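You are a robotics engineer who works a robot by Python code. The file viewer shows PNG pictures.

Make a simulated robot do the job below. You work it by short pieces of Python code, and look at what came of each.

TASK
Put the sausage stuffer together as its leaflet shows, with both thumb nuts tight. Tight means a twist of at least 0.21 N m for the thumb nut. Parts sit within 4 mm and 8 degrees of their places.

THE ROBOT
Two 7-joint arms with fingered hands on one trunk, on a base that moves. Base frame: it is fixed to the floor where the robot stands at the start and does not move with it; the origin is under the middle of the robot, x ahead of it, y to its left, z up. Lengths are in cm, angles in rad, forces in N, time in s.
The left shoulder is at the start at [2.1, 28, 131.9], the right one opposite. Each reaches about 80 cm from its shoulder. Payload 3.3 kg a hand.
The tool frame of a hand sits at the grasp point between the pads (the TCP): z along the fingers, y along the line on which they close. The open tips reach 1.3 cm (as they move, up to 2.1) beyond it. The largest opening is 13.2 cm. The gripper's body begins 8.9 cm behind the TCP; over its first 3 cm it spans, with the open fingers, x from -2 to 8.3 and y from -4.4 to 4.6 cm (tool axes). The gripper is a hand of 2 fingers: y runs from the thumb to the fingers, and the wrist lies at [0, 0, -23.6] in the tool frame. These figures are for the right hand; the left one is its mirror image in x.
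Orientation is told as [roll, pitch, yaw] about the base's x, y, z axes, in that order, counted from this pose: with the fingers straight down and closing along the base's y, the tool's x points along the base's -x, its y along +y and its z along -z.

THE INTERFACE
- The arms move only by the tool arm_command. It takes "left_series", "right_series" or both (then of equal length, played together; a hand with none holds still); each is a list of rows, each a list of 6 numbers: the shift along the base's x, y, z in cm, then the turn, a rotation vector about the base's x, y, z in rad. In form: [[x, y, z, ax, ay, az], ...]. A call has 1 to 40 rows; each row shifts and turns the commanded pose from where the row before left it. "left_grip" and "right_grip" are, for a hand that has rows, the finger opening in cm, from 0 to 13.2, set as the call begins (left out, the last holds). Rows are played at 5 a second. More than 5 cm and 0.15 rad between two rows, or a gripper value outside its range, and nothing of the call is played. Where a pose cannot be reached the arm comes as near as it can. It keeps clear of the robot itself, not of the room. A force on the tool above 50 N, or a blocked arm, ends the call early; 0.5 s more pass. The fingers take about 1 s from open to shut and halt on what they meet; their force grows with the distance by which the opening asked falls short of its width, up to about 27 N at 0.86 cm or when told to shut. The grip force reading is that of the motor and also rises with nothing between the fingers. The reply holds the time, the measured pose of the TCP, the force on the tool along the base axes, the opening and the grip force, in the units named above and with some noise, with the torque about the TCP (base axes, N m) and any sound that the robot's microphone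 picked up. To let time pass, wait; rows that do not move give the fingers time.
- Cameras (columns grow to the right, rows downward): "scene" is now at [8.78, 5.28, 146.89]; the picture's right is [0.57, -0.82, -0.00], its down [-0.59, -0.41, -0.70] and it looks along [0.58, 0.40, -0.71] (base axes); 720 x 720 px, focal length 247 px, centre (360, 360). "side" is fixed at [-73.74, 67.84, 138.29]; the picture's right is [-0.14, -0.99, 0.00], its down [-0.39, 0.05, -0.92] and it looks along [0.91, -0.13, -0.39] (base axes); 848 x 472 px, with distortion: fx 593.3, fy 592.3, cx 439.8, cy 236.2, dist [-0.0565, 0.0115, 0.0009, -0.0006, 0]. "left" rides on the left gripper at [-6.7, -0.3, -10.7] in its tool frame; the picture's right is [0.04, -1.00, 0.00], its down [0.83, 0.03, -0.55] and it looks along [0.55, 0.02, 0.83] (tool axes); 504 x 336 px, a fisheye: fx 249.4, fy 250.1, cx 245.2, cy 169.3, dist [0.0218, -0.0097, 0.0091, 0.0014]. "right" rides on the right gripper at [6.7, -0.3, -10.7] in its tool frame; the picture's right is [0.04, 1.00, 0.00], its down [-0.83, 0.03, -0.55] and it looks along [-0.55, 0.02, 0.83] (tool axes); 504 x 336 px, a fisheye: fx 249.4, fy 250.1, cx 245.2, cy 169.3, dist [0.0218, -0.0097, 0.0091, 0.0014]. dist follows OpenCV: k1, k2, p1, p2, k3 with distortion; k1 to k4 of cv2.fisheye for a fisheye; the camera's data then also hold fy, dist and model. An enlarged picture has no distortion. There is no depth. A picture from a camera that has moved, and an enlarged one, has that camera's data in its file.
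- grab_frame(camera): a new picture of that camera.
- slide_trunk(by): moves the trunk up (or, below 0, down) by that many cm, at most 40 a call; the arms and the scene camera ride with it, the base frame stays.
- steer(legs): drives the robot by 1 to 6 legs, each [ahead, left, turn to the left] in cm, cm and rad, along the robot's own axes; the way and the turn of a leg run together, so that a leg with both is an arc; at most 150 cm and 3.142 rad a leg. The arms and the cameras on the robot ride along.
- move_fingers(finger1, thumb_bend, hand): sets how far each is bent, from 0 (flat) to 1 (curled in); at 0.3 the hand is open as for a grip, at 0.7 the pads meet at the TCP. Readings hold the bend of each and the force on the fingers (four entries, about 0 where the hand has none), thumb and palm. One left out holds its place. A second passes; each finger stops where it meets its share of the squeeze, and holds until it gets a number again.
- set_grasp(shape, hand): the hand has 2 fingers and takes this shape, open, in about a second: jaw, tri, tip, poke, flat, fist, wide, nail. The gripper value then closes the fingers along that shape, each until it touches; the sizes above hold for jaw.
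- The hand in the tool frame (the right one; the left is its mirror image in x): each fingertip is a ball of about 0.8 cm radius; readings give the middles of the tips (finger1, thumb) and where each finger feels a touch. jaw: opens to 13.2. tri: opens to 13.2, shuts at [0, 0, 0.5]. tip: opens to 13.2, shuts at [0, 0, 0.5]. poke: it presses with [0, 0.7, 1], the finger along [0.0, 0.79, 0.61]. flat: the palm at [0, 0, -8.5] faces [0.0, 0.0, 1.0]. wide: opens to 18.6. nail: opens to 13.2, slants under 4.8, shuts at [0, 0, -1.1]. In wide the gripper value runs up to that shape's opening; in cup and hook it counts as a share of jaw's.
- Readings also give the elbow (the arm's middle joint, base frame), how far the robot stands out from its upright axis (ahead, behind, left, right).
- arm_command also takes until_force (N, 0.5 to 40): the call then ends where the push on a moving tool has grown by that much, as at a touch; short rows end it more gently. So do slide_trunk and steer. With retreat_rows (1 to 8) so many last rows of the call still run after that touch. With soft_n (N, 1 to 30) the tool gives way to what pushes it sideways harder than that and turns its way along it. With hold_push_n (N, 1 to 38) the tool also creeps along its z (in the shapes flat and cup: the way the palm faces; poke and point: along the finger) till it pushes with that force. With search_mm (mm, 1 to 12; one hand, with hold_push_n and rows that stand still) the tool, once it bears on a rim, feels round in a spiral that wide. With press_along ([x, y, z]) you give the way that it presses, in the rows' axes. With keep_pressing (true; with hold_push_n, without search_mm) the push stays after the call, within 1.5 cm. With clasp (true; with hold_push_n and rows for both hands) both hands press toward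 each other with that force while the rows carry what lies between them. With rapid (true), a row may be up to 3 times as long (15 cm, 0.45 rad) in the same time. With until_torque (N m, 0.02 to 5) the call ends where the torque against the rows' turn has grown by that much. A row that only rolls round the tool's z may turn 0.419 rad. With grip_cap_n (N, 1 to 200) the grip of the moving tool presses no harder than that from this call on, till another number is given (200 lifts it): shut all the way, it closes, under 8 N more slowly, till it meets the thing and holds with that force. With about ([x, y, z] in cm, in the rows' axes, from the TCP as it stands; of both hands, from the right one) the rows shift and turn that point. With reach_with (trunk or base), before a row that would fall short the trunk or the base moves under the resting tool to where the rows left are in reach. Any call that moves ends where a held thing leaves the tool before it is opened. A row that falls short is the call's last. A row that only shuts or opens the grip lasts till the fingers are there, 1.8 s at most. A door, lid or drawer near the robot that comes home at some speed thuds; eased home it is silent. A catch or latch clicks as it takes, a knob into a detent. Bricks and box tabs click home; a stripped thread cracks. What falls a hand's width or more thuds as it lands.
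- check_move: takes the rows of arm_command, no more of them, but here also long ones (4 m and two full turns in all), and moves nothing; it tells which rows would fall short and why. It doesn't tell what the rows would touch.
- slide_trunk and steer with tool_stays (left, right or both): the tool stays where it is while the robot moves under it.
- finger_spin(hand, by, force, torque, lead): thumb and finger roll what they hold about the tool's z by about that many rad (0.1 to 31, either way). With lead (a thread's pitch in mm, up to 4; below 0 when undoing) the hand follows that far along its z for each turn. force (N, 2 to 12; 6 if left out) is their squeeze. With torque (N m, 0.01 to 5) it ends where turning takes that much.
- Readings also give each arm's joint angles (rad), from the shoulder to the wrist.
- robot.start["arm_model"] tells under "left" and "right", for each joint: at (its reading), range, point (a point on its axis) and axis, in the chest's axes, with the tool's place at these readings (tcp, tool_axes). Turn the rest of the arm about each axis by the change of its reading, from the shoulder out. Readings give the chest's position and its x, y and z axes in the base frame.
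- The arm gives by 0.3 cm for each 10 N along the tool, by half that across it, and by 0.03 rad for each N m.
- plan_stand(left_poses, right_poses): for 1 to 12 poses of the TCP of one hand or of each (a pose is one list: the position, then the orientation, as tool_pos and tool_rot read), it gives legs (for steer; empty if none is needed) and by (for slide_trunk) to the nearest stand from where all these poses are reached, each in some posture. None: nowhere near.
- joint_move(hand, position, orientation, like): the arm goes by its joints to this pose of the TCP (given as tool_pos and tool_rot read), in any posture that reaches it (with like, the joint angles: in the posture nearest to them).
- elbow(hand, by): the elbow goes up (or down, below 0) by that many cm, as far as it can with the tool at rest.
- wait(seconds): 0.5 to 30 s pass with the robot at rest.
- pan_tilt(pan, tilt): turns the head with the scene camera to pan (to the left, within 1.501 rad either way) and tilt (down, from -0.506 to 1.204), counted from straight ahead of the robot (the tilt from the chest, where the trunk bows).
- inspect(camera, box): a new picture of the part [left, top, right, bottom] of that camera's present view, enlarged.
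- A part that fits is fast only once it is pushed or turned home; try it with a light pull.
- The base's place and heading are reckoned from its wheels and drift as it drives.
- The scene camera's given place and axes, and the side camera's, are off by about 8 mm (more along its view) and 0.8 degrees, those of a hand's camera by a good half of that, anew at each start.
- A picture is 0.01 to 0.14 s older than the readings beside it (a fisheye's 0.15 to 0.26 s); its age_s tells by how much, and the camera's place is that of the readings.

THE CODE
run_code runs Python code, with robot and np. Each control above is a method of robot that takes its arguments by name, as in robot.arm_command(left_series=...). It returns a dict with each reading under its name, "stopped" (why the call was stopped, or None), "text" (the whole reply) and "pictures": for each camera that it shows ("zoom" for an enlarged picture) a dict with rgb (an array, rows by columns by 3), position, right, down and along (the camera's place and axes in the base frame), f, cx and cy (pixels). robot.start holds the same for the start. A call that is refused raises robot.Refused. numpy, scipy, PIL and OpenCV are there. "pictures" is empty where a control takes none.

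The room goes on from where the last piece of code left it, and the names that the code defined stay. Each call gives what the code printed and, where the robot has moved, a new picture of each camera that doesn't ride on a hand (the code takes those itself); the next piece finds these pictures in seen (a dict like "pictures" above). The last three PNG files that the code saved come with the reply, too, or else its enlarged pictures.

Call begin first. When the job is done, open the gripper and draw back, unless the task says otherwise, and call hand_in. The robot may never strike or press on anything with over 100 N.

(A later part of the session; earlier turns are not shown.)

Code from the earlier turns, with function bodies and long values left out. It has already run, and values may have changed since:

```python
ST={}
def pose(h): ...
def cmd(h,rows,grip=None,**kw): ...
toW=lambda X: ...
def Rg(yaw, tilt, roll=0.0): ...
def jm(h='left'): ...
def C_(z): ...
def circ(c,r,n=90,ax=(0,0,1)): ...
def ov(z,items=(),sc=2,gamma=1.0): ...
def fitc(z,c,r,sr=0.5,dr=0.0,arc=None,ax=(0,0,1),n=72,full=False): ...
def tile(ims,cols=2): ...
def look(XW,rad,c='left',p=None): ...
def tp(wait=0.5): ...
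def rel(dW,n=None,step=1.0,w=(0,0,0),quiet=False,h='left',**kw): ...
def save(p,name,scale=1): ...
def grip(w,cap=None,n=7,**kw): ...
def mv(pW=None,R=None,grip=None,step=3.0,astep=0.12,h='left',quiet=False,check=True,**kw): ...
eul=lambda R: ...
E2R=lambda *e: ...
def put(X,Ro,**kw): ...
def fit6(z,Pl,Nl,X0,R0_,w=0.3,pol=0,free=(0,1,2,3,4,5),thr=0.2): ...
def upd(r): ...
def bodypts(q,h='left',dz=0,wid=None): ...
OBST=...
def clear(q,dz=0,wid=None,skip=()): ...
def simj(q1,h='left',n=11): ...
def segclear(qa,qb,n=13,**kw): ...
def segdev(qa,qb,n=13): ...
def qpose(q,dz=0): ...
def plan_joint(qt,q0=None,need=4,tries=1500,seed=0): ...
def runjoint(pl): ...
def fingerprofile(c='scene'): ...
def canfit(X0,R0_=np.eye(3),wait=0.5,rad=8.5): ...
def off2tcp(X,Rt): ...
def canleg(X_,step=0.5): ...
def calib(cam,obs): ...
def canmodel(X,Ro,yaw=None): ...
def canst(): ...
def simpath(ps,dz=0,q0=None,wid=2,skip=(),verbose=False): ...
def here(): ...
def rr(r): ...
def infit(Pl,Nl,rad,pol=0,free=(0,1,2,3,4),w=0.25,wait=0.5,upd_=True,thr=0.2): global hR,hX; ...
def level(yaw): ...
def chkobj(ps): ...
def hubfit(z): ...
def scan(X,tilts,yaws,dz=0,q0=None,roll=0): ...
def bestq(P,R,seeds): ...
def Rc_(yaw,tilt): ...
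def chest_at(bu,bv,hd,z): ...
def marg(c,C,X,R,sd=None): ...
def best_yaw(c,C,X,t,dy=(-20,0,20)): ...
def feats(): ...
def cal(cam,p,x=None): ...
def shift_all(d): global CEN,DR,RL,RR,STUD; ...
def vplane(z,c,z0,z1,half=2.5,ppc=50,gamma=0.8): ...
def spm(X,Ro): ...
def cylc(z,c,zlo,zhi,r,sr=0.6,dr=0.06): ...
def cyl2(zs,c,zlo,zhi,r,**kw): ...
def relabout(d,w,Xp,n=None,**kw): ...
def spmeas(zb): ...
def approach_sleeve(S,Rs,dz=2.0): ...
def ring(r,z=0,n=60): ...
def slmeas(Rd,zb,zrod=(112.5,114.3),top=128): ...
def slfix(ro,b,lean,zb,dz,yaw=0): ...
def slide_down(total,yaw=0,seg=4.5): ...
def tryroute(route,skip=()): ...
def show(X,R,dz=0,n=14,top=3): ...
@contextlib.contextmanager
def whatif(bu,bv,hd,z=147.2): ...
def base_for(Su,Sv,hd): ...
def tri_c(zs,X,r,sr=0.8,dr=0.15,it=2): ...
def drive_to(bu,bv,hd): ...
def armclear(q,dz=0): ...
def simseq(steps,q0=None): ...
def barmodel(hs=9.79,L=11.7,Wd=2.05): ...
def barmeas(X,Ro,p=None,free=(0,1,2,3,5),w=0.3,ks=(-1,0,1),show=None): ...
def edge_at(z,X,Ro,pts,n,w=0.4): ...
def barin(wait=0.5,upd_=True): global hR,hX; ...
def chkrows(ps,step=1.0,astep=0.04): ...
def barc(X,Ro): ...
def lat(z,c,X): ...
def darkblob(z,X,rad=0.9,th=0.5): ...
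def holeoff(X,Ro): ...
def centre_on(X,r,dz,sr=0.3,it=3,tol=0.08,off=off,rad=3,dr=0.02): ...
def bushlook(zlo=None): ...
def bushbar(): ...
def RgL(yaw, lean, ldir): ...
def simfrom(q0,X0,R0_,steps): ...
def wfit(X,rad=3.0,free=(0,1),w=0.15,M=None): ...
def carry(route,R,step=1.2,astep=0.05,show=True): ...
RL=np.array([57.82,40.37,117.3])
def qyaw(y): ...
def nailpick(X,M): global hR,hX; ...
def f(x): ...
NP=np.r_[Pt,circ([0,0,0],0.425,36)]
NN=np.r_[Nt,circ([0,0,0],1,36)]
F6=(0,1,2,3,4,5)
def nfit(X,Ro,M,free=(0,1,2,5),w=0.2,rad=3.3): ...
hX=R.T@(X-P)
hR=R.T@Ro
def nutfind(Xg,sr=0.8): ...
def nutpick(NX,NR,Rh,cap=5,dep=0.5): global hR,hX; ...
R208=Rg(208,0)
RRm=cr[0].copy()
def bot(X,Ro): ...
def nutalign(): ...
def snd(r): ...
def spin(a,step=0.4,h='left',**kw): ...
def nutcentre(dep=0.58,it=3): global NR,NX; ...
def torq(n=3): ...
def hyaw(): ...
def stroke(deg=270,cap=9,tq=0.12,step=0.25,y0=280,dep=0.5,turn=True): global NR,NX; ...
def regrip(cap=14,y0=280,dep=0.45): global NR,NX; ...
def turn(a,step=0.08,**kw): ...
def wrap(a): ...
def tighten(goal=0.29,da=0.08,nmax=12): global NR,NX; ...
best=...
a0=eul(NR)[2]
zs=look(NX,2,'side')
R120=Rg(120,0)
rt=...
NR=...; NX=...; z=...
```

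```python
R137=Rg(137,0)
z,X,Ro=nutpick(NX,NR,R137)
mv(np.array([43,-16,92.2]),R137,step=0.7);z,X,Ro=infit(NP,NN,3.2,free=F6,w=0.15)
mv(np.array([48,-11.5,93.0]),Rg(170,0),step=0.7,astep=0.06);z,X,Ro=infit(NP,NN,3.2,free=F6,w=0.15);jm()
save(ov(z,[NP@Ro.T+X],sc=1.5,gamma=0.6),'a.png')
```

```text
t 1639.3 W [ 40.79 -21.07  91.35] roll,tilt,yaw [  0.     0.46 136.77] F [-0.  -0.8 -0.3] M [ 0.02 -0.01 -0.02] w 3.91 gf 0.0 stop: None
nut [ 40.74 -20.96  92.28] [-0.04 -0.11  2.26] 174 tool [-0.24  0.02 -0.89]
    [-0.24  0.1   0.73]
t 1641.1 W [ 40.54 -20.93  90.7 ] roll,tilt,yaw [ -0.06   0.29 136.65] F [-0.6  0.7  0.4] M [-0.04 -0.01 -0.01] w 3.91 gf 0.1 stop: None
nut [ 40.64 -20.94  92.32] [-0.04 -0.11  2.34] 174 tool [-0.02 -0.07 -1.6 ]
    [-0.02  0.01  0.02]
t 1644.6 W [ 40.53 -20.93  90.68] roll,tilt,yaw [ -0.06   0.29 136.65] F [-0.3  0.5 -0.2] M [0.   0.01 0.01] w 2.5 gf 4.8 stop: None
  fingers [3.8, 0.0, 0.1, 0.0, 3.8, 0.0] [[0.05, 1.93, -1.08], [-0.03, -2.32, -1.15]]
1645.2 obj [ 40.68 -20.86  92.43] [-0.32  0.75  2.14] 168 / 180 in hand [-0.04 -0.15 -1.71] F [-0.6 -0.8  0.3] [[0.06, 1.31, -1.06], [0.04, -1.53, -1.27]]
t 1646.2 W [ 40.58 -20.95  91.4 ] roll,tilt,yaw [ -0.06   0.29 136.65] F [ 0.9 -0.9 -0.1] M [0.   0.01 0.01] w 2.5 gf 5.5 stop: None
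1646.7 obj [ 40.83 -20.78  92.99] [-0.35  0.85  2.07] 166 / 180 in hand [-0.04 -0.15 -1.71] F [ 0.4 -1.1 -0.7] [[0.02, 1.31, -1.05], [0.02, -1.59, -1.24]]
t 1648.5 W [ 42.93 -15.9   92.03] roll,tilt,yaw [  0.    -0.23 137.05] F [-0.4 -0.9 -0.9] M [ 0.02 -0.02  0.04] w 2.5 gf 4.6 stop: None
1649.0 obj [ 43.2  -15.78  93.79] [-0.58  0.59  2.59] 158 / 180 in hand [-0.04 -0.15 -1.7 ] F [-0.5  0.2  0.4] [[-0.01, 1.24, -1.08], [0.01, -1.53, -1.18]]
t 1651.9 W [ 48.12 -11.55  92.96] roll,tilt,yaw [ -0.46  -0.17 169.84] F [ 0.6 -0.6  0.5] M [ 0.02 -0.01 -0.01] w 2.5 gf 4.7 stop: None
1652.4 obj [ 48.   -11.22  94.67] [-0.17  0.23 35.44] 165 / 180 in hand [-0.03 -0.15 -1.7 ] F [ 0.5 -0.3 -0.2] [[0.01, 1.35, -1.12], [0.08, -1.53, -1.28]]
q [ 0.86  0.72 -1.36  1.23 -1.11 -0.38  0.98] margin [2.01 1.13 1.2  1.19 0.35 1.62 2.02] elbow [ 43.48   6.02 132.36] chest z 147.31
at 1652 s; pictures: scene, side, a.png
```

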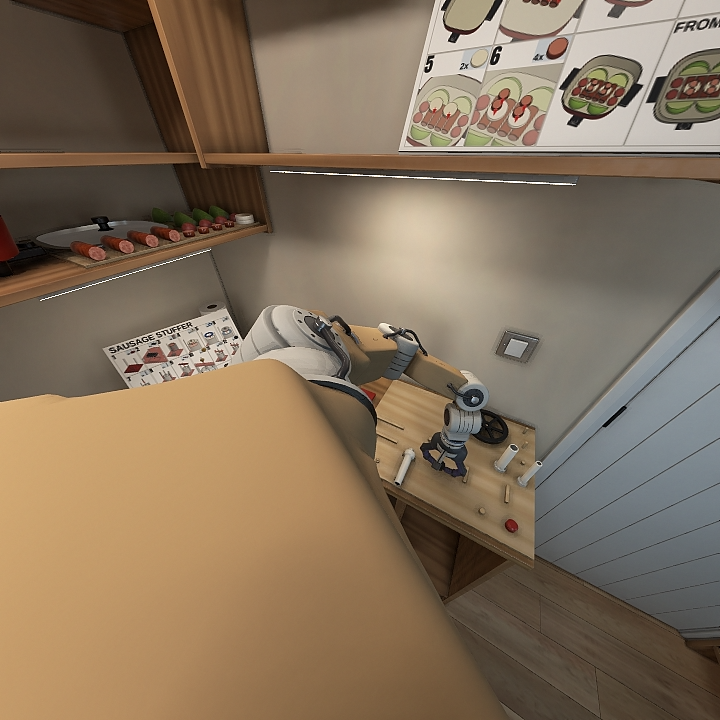

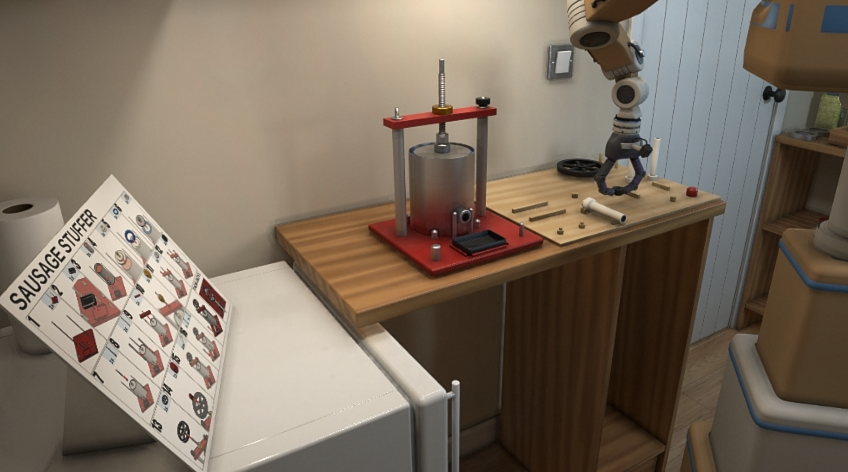

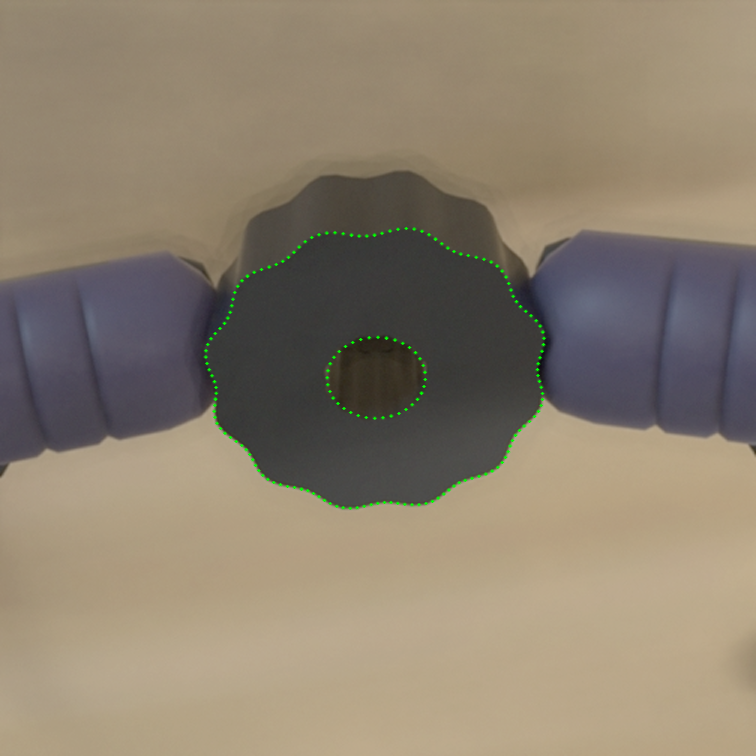

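```python
rt=[((48,-10,95.5),Rg(185,0)),((45.5,4,96.5),R208),((43.5,15,102),R208)]
if chkrows(rt,step=1.0,astep=0.06):
    carry(rt,None,step=1.0,astep=0.06);z,X,Ro=infit(NP,NN,3.2,free=F6,w=0.15)
    route=[(44.5,20,110),(49,22,118.2),(49.5,38,118.2)]
    if chkrows([(X,R208) for X in route],step=1.0):
        carry(route,R208,step=1.0);z,X,Ro=infit(NP,NN,3.2,free=F6,w=0.15)
        route=[(54,40.8,118.1),(59.1,41.1,118.0)]
        if chkrows([(X,R208) for X in route],step=1.0):
            carry(route,R208,step=1.0)
            z,X,Ro=infit(NP,NN,3.8,free=F6,w=0.15,thr=0.12)
            cr=fitc(z,RL,0.29,sr=0.3,dr=0.02);print('rod',cr);zs=look(X,2,'side')
            save(tile([ov(z,[NP@Ro.T+X,circ(cr[0],0.29,24)],sc=1.5,gamma=0.7),ov(zs,[circ(X,1.48,48),circ(cr[0],0.29,24)],sc=1.2,gamma=0.7)]),'a.png')
```

```text
33 rows: every row is in reach
t 1653.9 W [ 47.9  -10.    95.63] roll,tilt,yaw [   0.23    0.23 -174.52] F [-0.2  0.5  0.5] M [-0.03 -0.01  0.03] w 2.5 gf 5.1 stop: None
q [ 0.83  0.82 -1.26  1.38 -1.2  -0.41  1.3 ] margin [1.98 1.22 1.31 1.13 0.27 1.6  1.7 ] elbow [ 44.09   8.71 133.31] chest z 147.32
t 1657.4 W [45.37  4.06 96.36] roll,tilt,yaw [   0.     -0.06 -152.35] F [-0.3  0.3 -0.5] M [-0.04 -0.04  0.  ] w 2.5 gf 5.1 stop: None
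q [ 0.52  1.25 -1.19  1.78 -0.99 -0.4   1.64] margin [1.68 1.32 1.38 0.73 0.48 1.6  1.36] elbow [ 42.25  21.16 137.9 ] chest z 147.5
t 1660.4 W [ 43.5   14.92 102.12] roll,tilt,yaw [   0.06    0.06 -151.83] F [-0.5 -0.1  0.4] M [ 0.04 -0.01 -0.01] w 2.5 gf 4.6 stop: None
q [ 0.35  1.69 -1.27  2.04 -0.68 -0.26  1.54] margin [1.5  0.88 1.29 0.47 0.79 1.74 1.46] elbow [ 39.95  27.26 148.65] chest z 147.5
1660.9 obj [ 43.45  15.08 103.8 ] [ 0.15 -0.28 73.6 ] 171 / 180 in hand [-0.04 -0.11 -1.7 ] F [ 0.6 -0.5  0.5] [[0.0, 1.47, -1.11], [-0.03, -1.51, -1.22]]
37 rows: every row is in reach
t 1663.3 W [ 44.47  19.92 109.84] roll,tilt,yaw [   0.06    0.06 -151.83] F [ 0.1  0.6 -0.1] M [-0.05  0.02 -0.02] w 2.38 gf 4.9 stop: None
q [ 0.44  2.   -1.33  2.13 -0.66 -0.05  1.46] margin [1.59 0.57 1.23 0.39 0.81 1.96 1.54] elbow [ 35.88  28.93 156.55] chest z 147.57
t 1665.6 W [ 49.05  22.15 118.33] roll,tilt,yaw [  -0.06   -0.11 -152.46] F [-0.7  0.8  0.1] M [-0.01  0.   -0.01] w 2.38 gf 5.0 stop: None
q [ 0.43  2.17 -1.11  2.01 -0.83  0.26  1.38] margin [1.59 0.39 1.46 0.5  0.64 1.75 1.62] elbow [ 33.53  28.84 161.15] chest z 147.57
t 1669.3 W [ 49.54  37.71 118.01] roll,tilt,yaw [   0.11   -0.11 -151.83] F [ 0.  -0.4  0. ] M [-0.01  0.03  0.  ] w 2.43 gf 5.4 stop: None
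q [ 0.49  2.17 -1.54  1.53 -0.62  0.55  0.95] margin [1.65 0.39 1.03 0.98 0.85 1.46 2.05] elbow [ 32.49  29.7  160.18] chest z 147.53
1669.8 obj [ 49.62  38.01 119.77] [-0.69  0.39 73.48] 154 / 180 in hand [-0.03 -0.15 -1.69] F [ 0.1 -0.4 -0.3] [[-0.1, 1.36, -1.06], [-0.02, -1.51, -1.07]]
12 rows: every row is in reach
t 1671.6 W [ 54.05  40.94 118.09] roll,tilt,yaw [   0.     -0.11 -151.83] F [-0.2 -0.5 -0.2] M [-0.03  0.   -0.01] w 2.43 gf 5.0 stop: None
q [ 0.36  2.01 -1.47  1.16 -0.63  0.75  0.87] margin [1.51 0.56 1.09 1.13 0.83 1.26 2.13] elbow [ 36.38  28.92 156.92] chest z 147.53
t 1673.9 W [ 59.03  41.06 118.14] roll,tilt,yaw [  -0.06   -0.   -152.29] F [-0.8 -0.1  0.1] M [-0.04 -0.02 -0.03] w 2.43 gf 5.3 stop: None
q [-0.07  1.84 -1.16  0.79 -0.62  0.97  0.87] margin [1.09 0.73 1.41 0.76 0.85 1.04 2.13] elbow [ 40.19  26.3  152.82] chest z 147.51
1674.4 obj [ 59.11  41.25 119.82] [-0.26  0.37 73.04] 152 / 180 in hand [-0.02 -0.14 -1.67] F [-0.7 -0.3 -0.4] [[0.04, 1.3, -1.11], [0.02, -1.62, -1.07]]
rod (array([ 57.82,  40.36, 117.3 ]), 0.288, 72)
at 1674 s; pictures: scene, side, a.png
```

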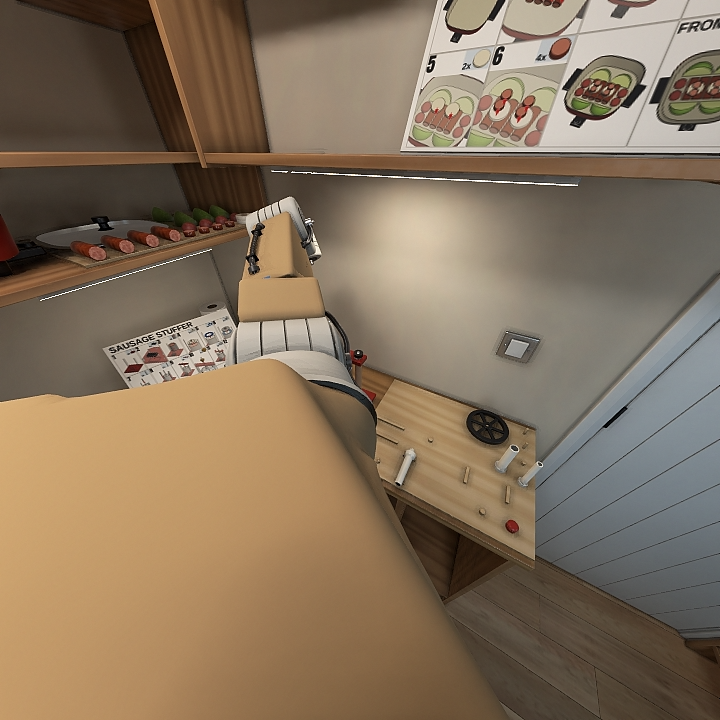

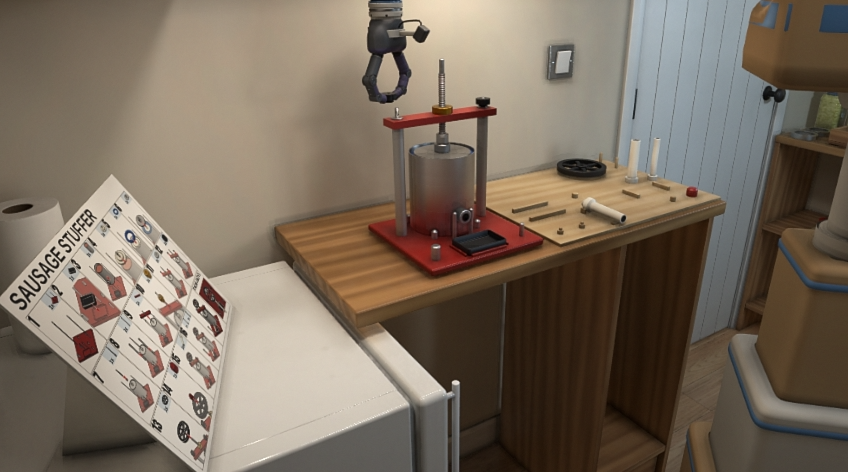

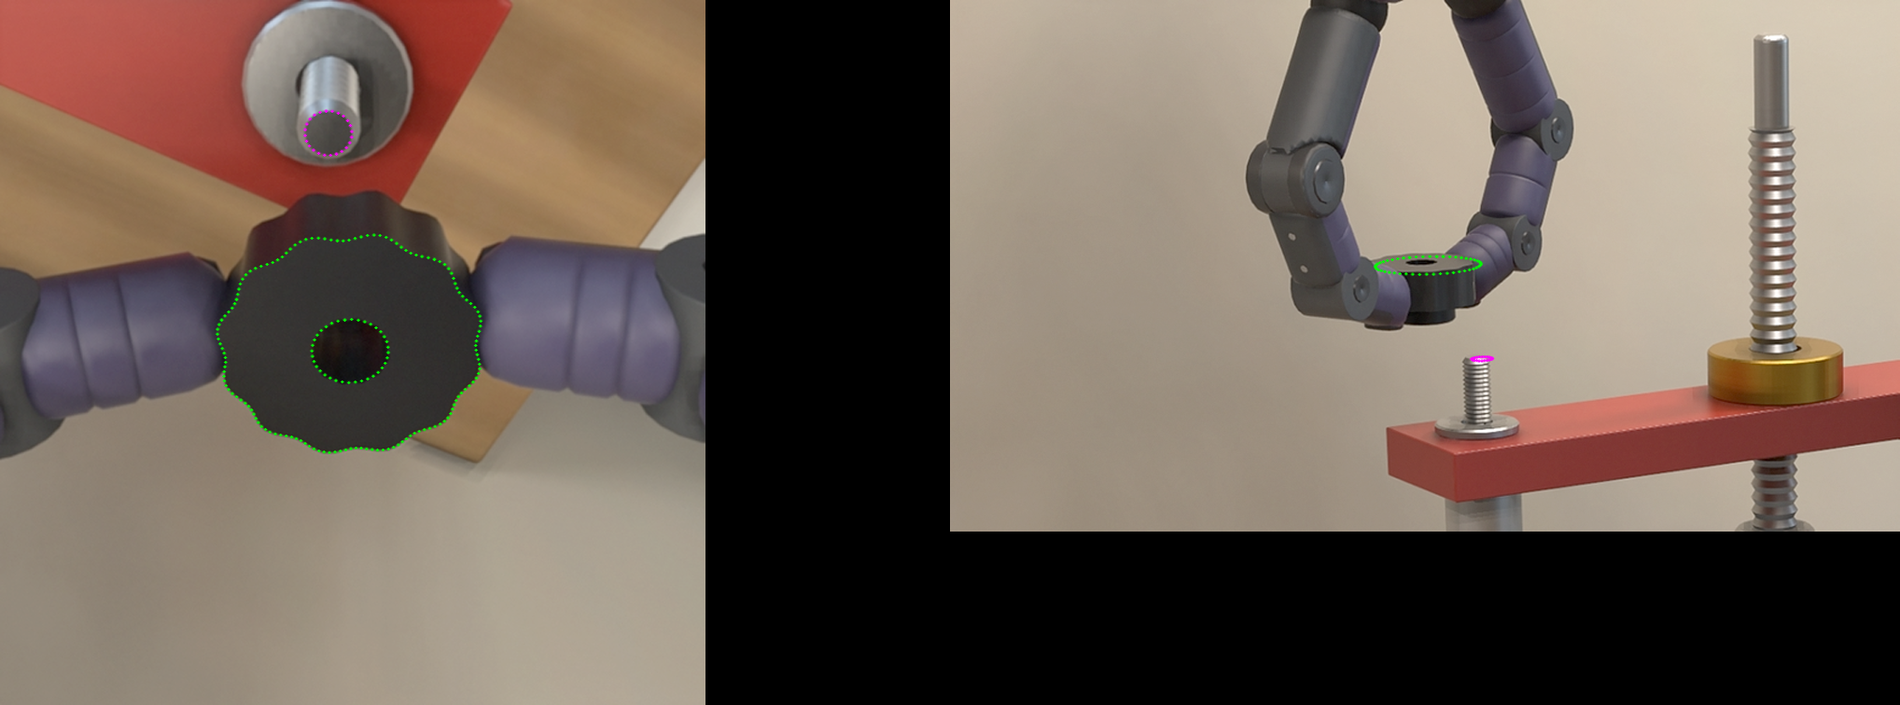

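```python
RRm=cr[0].copy()
cw=fitc(z,np.r_[RRm[:2],115.45],1.125,sr=0.2,dr=0.0,arc=(110,310));print('washer',cw);wo=RRm-cw[0];print(wo)
rel(RRm+[0,0,0.3]-bot(X,Ro),step=0.35,until_force=1.8)
d,X,Ro=nutalign()
```

```text
washer (array([ 57.92,  40.36, 115.45]), 1.125, 40)
[-0.1   0.    1.85]
t 1675.9 W [ 57.85  40.08 117.45] roll,tilt,yaw [  -0.06   -0.   -152.29] F [-0.5 -0.2  0.1] M [-0.02 -0.01  0.01] w 2.43 gf 4.9 stop: None
1676.4 obj [ 57.73  40.37 119.2 ] [-0.24  0.21 73.09] 147 / 180 in hand [-0.01 -0.14 -1.66] F [-1.   0.2 -0.9] [[0.0, 1.3, -1.07], [0.03, -1.62, -1.13]]
washer (array([ 57.78,  40.32, 115.45]), 1.125, 49) rod minus nut bottom [-0.07 -0.04 -0.3 ]
at 1676 s; pictures: scene, side, a.png
```

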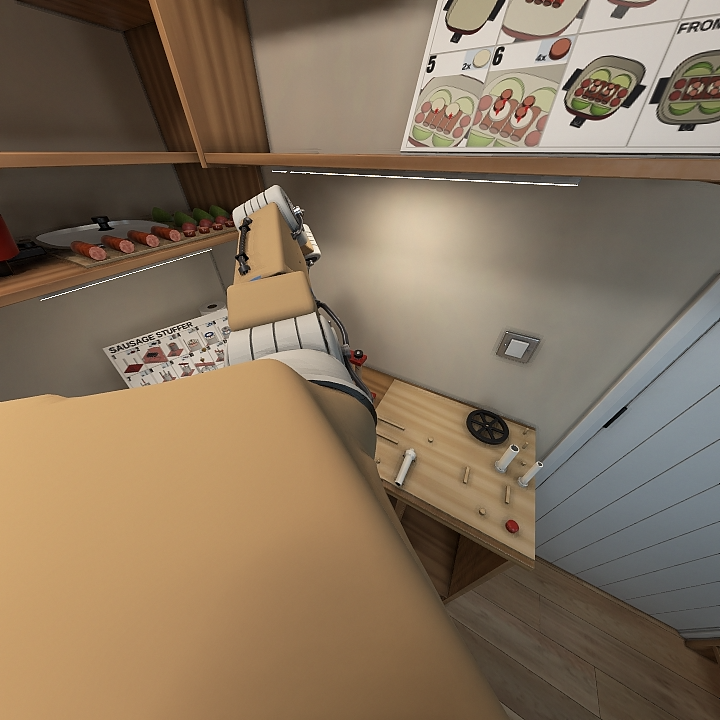

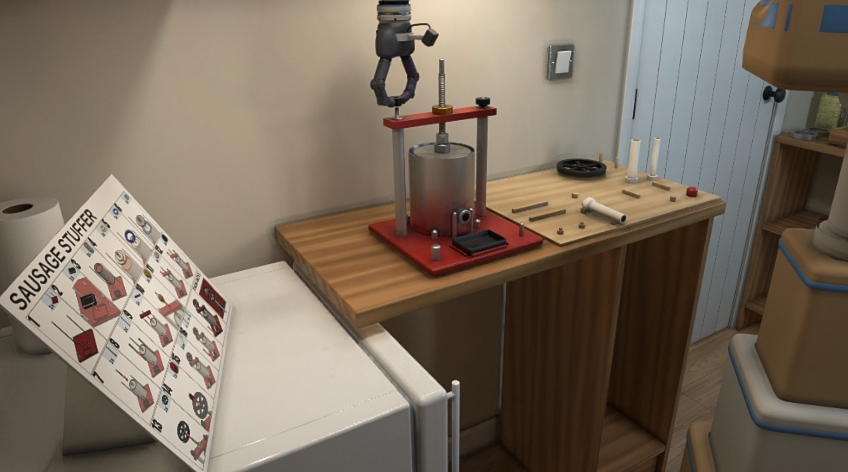

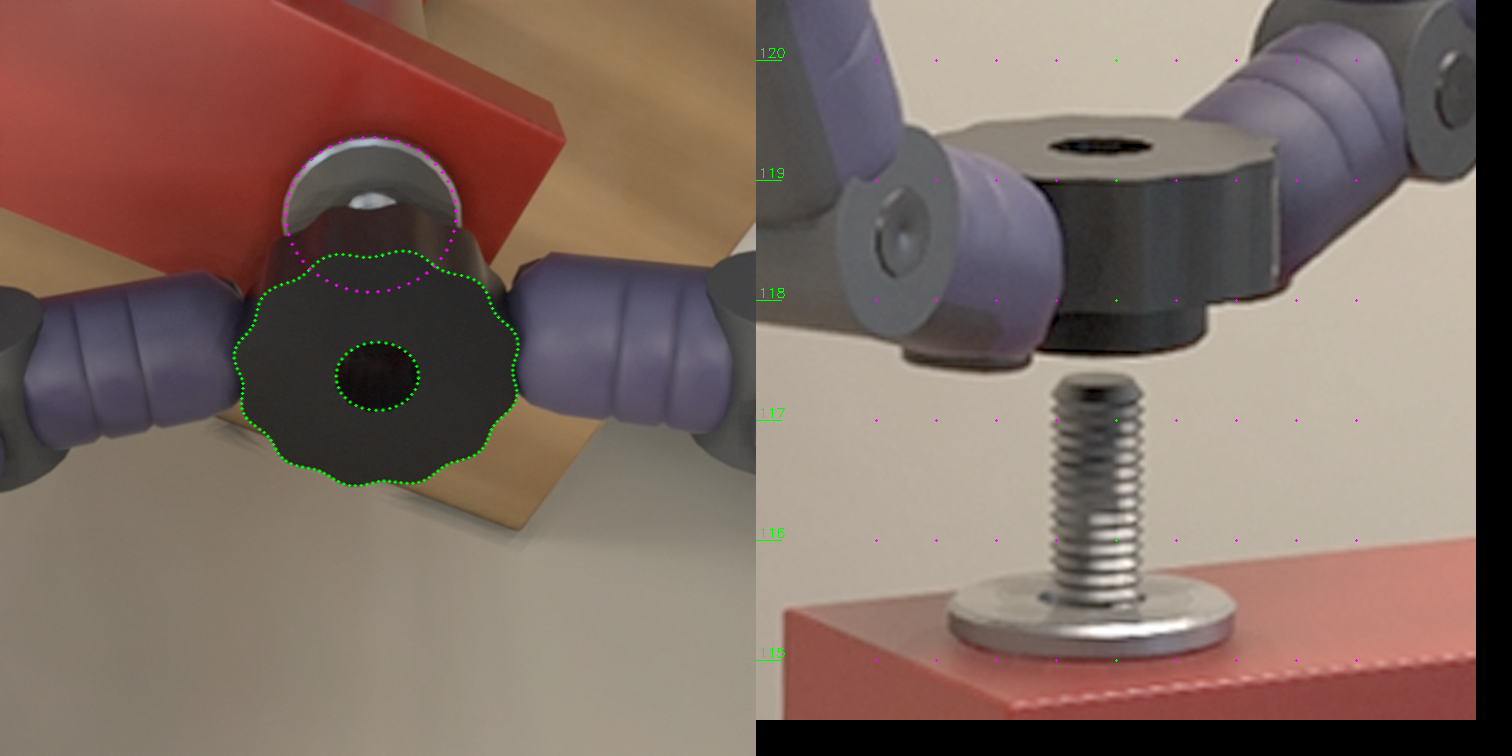

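```python
import inspect as _i, time
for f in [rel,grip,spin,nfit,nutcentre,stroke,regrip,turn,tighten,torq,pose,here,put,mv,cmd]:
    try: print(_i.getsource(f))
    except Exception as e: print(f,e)
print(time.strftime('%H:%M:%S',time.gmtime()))
print(pose())
```

```text
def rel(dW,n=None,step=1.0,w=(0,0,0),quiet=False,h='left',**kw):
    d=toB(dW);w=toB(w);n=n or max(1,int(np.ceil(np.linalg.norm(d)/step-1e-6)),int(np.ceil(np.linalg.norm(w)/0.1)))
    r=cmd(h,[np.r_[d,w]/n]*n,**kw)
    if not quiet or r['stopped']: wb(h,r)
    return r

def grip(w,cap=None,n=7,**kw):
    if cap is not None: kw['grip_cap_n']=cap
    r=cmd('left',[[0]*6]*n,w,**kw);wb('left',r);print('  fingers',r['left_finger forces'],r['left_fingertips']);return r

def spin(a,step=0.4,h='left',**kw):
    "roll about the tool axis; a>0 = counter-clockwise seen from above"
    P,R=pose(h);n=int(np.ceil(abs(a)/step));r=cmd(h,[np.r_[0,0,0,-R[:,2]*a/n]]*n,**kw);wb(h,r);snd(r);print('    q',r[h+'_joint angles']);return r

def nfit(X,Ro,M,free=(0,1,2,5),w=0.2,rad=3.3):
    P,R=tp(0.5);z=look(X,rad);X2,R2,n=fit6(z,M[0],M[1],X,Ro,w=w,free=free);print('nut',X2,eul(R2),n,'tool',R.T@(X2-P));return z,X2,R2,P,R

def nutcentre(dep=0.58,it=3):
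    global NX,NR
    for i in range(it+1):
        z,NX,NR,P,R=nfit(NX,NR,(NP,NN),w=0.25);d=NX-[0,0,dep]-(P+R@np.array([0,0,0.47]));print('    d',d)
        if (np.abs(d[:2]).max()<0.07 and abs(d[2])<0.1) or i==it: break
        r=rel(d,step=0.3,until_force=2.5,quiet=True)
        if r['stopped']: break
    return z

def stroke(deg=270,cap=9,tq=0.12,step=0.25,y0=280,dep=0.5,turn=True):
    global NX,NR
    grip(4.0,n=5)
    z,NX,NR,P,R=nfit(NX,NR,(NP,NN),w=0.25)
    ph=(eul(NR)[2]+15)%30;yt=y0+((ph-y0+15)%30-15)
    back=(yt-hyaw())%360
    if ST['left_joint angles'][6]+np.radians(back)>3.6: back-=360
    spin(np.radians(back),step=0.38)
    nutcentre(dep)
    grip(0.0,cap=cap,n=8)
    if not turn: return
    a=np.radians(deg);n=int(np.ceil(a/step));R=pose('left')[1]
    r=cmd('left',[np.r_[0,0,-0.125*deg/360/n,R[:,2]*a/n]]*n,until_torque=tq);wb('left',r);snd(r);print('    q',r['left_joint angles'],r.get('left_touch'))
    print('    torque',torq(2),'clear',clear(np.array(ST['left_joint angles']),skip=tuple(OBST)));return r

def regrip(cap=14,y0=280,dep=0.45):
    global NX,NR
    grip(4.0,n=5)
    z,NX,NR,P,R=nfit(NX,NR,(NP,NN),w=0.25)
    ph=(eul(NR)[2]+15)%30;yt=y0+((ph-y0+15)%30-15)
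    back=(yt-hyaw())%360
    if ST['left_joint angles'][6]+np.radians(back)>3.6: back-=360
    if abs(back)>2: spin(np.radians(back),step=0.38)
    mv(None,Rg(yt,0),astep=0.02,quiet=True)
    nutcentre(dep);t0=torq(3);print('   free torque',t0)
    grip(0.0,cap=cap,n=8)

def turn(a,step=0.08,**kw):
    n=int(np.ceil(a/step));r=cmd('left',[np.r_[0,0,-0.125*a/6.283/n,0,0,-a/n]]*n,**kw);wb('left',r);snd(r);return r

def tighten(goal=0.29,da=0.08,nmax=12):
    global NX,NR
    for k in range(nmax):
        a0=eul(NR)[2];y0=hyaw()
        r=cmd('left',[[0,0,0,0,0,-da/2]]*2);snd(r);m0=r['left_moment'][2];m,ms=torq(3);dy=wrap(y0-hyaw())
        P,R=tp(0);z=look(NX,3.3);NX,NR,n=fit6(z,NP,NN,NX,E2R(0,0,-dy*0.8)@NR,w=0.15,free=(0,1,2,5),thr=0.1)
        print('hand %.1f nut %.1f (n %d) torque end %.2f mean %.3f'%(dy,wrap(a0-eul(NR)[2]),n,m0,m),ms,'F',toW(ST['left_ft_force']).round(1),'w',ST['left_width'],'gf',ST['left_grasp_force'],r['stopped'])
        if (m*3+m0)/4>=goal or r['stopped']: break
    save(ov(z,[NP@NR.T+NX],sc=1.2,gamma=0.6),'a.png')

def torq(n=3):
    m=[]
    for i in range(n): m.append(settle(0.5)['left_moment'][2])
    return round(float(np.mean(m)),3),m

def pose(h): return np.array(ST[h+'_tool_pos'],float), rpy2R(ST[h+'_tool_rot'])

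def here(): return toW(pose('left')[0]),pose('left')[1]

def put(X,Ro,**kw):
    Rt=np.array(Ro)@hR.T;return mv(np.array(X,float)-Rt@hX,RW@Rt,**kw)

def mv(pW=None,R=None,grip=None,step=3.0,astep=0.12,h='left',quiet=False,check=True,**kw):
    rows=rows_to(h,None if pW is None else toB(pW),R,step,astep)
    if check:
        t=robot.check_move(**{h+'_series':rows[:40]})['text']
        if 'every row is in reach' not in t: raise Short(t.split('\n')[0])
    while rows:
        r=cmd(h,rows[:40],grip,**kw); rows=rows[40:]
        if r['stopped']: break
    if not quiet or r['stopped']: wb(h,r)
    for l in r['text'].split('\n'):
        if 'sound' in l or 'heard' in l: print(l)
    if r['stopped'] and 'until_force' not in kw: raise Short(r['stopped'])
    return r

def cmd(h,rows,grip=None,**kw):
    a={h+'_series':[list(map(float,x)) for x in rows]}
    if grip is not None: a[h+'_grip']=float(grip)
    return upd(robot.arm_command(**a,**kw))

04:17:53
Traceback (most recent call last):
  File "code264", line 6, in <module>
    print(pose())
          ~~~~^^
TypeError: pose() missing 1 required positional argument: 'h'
at 1676 s; pictures: none, as the robot has not moved
```

```python
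print(here()[0],hyaw(),hX)
r=rel([0,0,-1.0],step=0.07,until_force=2.0)
if not r['stopped']:
    r=rel([0,0,-1.1],step=0.07,until_force=2.0)
P,R=tp(0.5);print(P)
z=look(RL+np.array([0,0,-0.6]),3.3);z2=look(RL+np.array([0,0,-0.6]),4,'side')
save(z['rgb'],'a.png');save(z2['rgb'],'b.png')
```

```text
[ 57.84  40.07 117.49] -152.2921819457728 [-0.01 -0.14 -1.66]
t 1679.9 W [ 57.88  40.19 116.36] roll,tilt,yaw [  -0.06   -0.   -152.29] F [-0.1  0.2  0. ] M [-0.02  0.04 -0.02] w 2.4 gf 5.6 stop: None
t 1682.5 W [ 57.85  40.07 115.81] roll,tilt,yaw [  -0.06    0.11 -152.29] F [ 0.8 -0.4 -0.1] M [ 0.01  0.02 -0.01] w 2.41 gf 5.2 stop: stopped in row 10 (left hand): the force on the tool changed by as much as was asked; the commanded pose now lies on the row's line, as far along as the tool got
[ 57.92  40.24 115.77]
at 1683 s; pictures: scene, side, a.png, b.png
```

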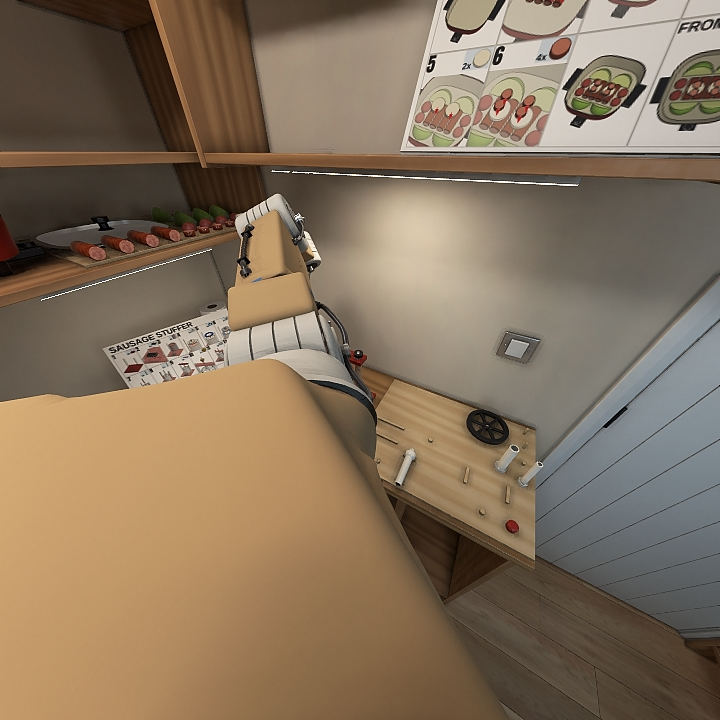

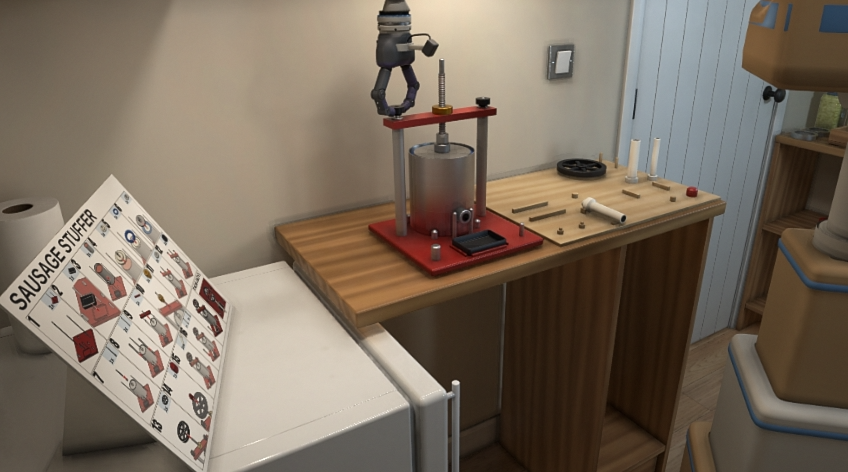

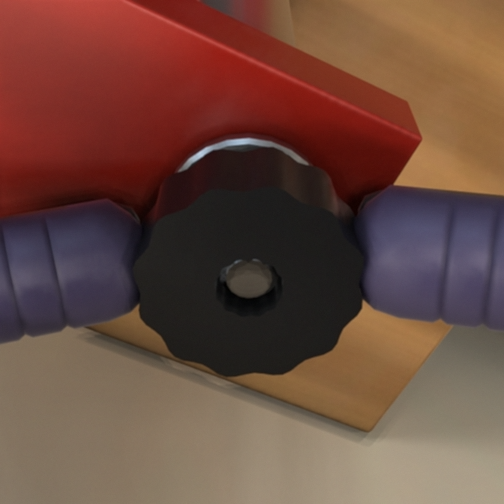

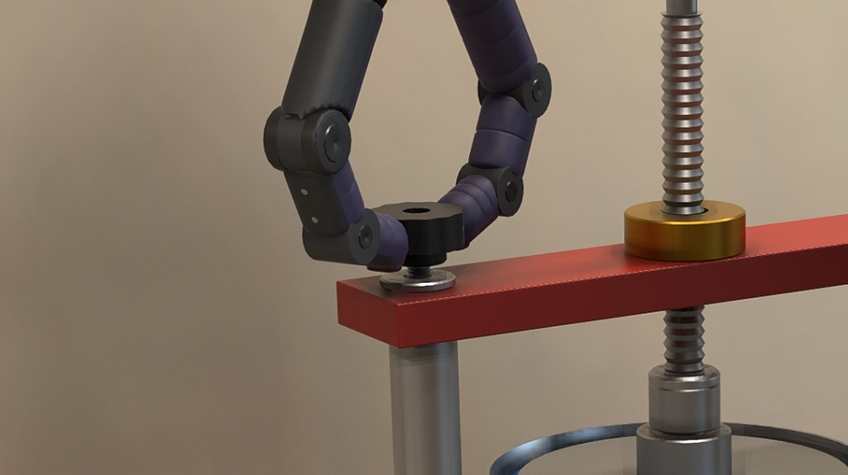

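```python
r=rel([0,0,-0.3],step=0.05,until_force=2.0)
P,R=tp(0.5);print(P)
X=P+R@hX;Ro=R@hR;print(X,eul(Ro))
grip(4.0)
z,NX,NR,P,R=nfit(X,Ro,(NP,NN),free=F6)
save(ov(z,[NP@NR.T+NX],sc=1.2,gamma=0.6),'a.png')
```

```text
t 1684.2 W [ 57.82  40.06 115.79] roll,tilt,yaw [  -0.06    0.11 -152.29] F [1.1 0.4 0.8] M [-0.02  0.03 -0.02] w 2.43 gf 4.9 stop: stopped in row 4 (left hand): the force on the tool changed by as much as was asked; the commanded pose now lies on the row's line, as far along as the tool got
[ 57.91  40.25 115.75]
[ 57.83  40.37 117.41] [-0.31  0.34 73.05]
t 1687.2 W [ 57.79  40.05 115.79] roll,tilt,yaw [  -0.06   -0.   -152.29] F [0.3 0.3 0.1] M [ 0.01 -0.01  0.01] w 3.94 gf 0.0 stop: None
  fingers [0.0, 0.0, 0.1, 0.1, 0.1, 0.0] [[0.02, 2.84, -1.07], [0.0, -2.8, -1.06]]
nut [ 57.9   40.38 117.41] [-0.18 -0.15 73.01] 153 tool [ 0.09 -0.12 -1.66]
at 1688 s; pictures: scene, side, a.png
```

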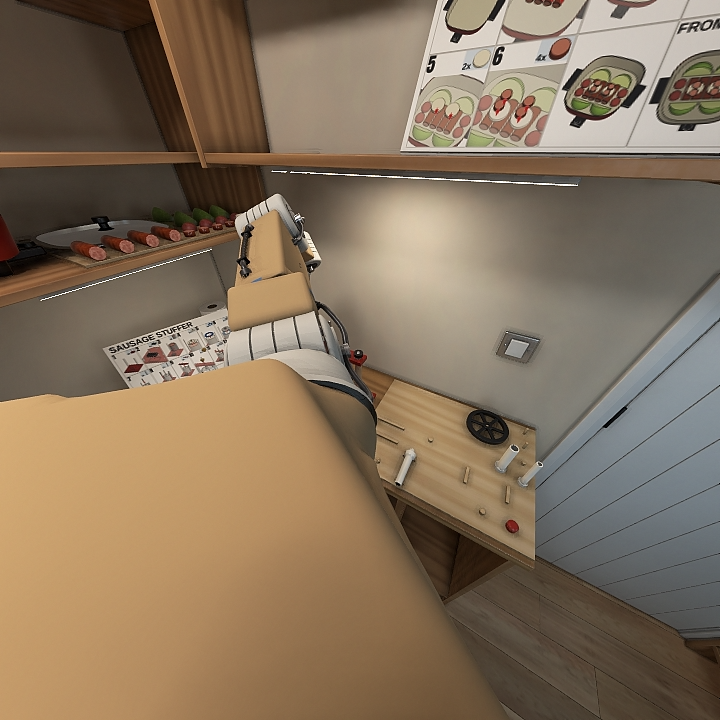

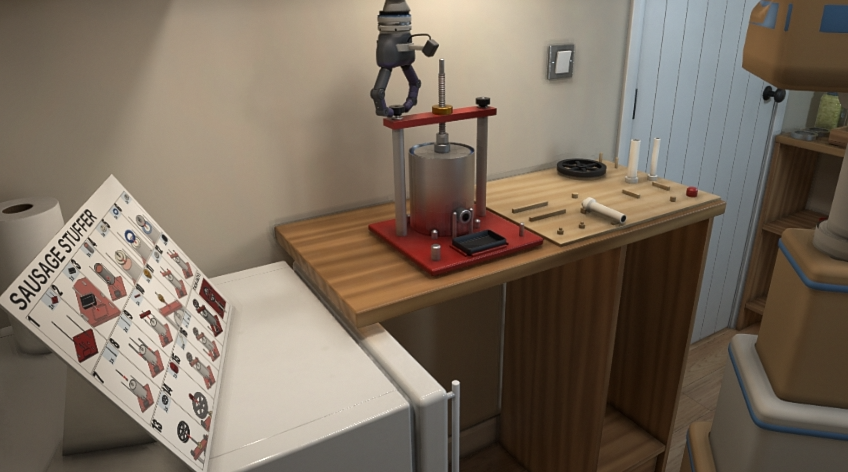

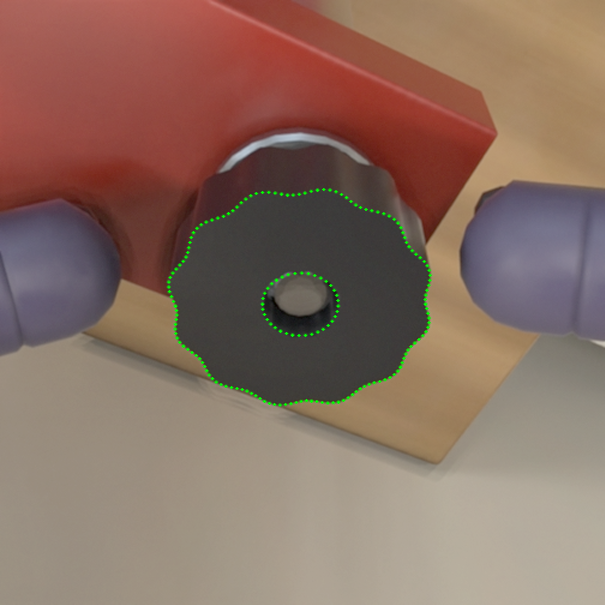

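```python
rel([0,0,3.6],step=0.8)
upd(robot.set_grasp(shape='jaw',hand='left'))
grip(4.2,cap=200)
print(ST['left_joint angles'],ST['left_elbow'] if 'left_elbow' in ST else [k for k in ST])
print(OBST)
```

```text
t 1689.0 W [ 57.74  40.14 119.41] roll,tilt,yaw [  -0.06   -0.   -152.29] F [-0.9  0.1  0.1] M [ 0.01 -0.02  0.  ] w 3.94 gf 0.0 stop: None
t 1693.1 W [ 57.75  40.16 119.39] roll,tilt,yaw [  -0.06   -0.   -152.29] F [-0.3  0.7  0.2] M [ 0.02  0.02 -0.02] w 4.25 gf 0.0 stop: None
  fingers [0.0, 0.0, 0.1, 0.1, 0.0, 0.1] [[-0.02, 2.9, 0.43], [-0.05, -2.9, 0.34]]
[0.113, 1.929, -1.239, 0.962, -0.691, 0.874, 0.846] [24.5, 40.36, 155.55]
{'rodL': ((np.float64(58.01954762433734), np.float64(40.43654289359766)), 0.4, 117.3), 'rodR': ((np.float64(57.84954762433734), np.float64(20.936542893597668)), 0.4, 117.3), 'can': ((np.float64(57.999547624337346), np.float64(30.586542893597667)), 6.6, 107.8), 'nzK': ((np.float64(58.249547624337346), np.float64(-27.613457106402333)), 1.3, 101.3), 'nzT': ((np.float64(56.34954762433734), np.float64(-33.613457106402336)), 1, 101.3), 'spindle': ((np.float64(58.01954762433734), np.float64(30.656542893597667)), 0.7, 125.5), 'slL': ((np.float64(58.01954762433734), np.float64(40.43654289359766)), 1.1, 113.4), 'slR': ((np.float64(57.789547624337345), np.float64(20.766542893597666)), 1.1, 113.5), 'bar0': ((np.float64(57.90954762433734), np.float64(20.866542893597664)), 2.6, 115.1), 'bar1': ((np.float64(57.90954762433734), np.float64(24.786542893597662)), 2.6, 115.1), 'bar2': ((np.float64(57.90954762433734), np.float64(28.706542893597664)), 2.6, 115.1), 'bar3': ((np.float64(57.90954762433734), np.float64(32.62654289359766)), 2.6, 115.1), 'bar4': ((np.float64(57.90954762433734), np.float64(36.54654289359766)), 2.6, 115.1), 'bar5': ((np.float64(57.90954762433734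), np.float64(40.46654289359766)), 2.6, 115.1)}
at 1693 s; pictures: scene, side
```

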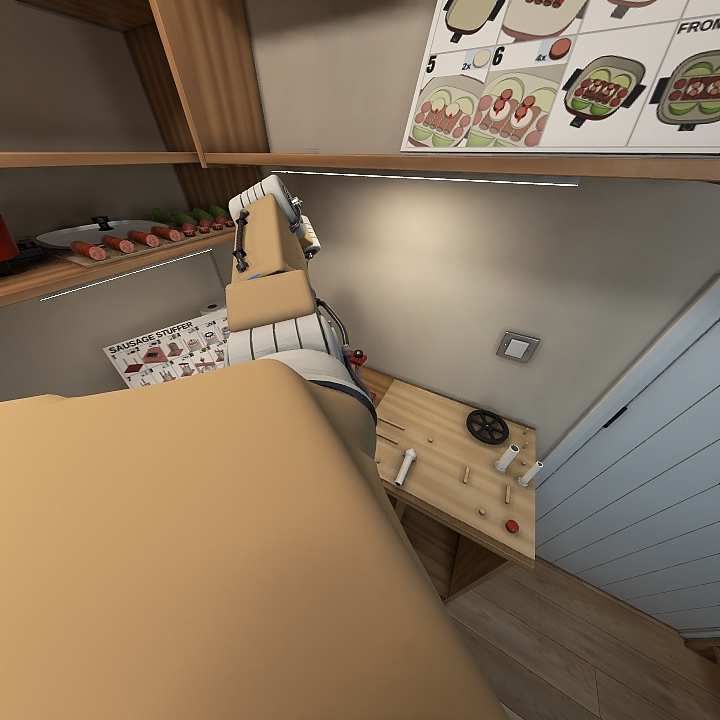

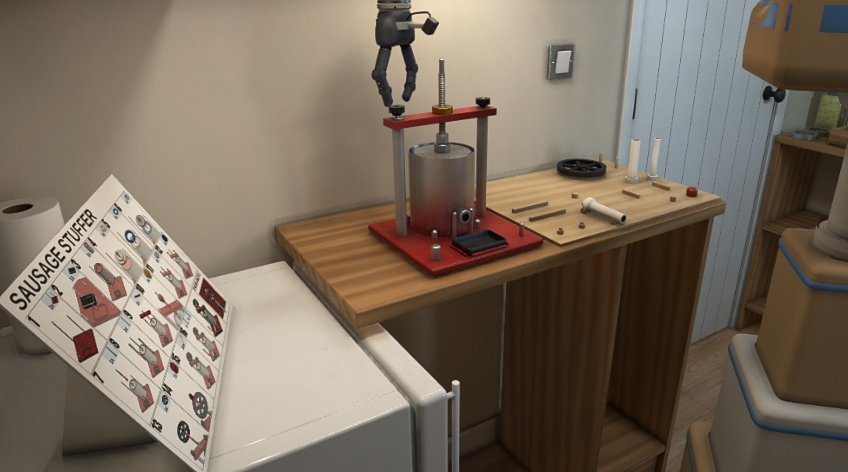

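```python
Xn=np.array([57.9,40.38,117.3])
simseq([(Xn+[0,0,2],Rg(208,0),0),(Xn+[0,0,2],Rg(250,0),0),(Xn+[0,0,2],Rg(290,0),0),(Xn,Rg(290,0),0)]+[(Xn,Rg(y,0),0) for y in (240,190,140,90,40,-10)])
print(chkrows([(Xn+[0,0,2],Rg(208,0)),(Xn+[0,0,2],Rg(290,0))],3,0.12))
```

```text
[ 57.9   40.38 119.3 ] 0 [ 0.04  1.9  -1.19  0.9  -0.68  0.91  0.85] m 0.66 (8.5, 'spindle') elbow [ 39.29  26.7  154.51]
[ 57.9   40.38 119.3 ] 0 [ 0.06  1.85 -1.1   0.81 -0.88  0.88  1.42] m 0.59 (8.6, 'spindle') elbow [ 39.57  26.78 153.31]
[ 57.9   40.38 119.3 ] 0 [ 0.06  1.85 -1.1   0.81 -0.88  0.88  2.12] m 0.59 (8.6, 'spindle') elbow [ 39.57  26.78 153.32]
[ 57.9   40.38 117.3 ] 0 [ 0.08  1.81 -1.12  0.8  -0.85  0.85  2.13] m 0.60 (7.3, 'spindle') elbow [ 39.72  26.95 152.05]
[ 57.9   40.38 117.3 ] 0 [-0.    1.88 -1.24  0.93 -0.51  0.9   1.54] m 0.67 (7.3, 'spindle') elbow [ 39.49  26.69 153.89]
[ 57.9   40.38 117.3 ] 0 [-0.14  1.92 -1.33  0.99 -0.15  0.92  0.94] m 0.65 (7.3, 'spindle') elbow [ 39.84  25.96 154.82]
[ 57.9   40.38 117.3 ] 0 [-0.3   1.93 -1.4   0.99  0.22  0.92  0.34] m 0.64 (7.3, 'spindle') elbow [ 40.48  25.21 154.73]
[ 57.9   40.38 117.3 ] 0 [-0.46  1.91 -1.45  0.92  0.57  0.89 -0.26] m 0.64 (7.3, 'spindle') elbow [ 41.09  24.83 153.66]
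[ 57.9   40.38 117.3 ] 0 [-0.59  1.87 -1.48  0.81  0.82  0.86 -0.93] m 0.56 (7.3, 'spindle') elbow [ 41.31  24.97 152.27]
[ 57.9   40.38 117.3 ] 0 [-0.6   1.86 -1.48  0.8   0.84  0.85 -1.78] m 0.55 (7.3, 'spindle') elbow [ 41.31  25.01 152.13]
13 rows: every row is in reach
True
at 1693 s; pictures: scene, side
```

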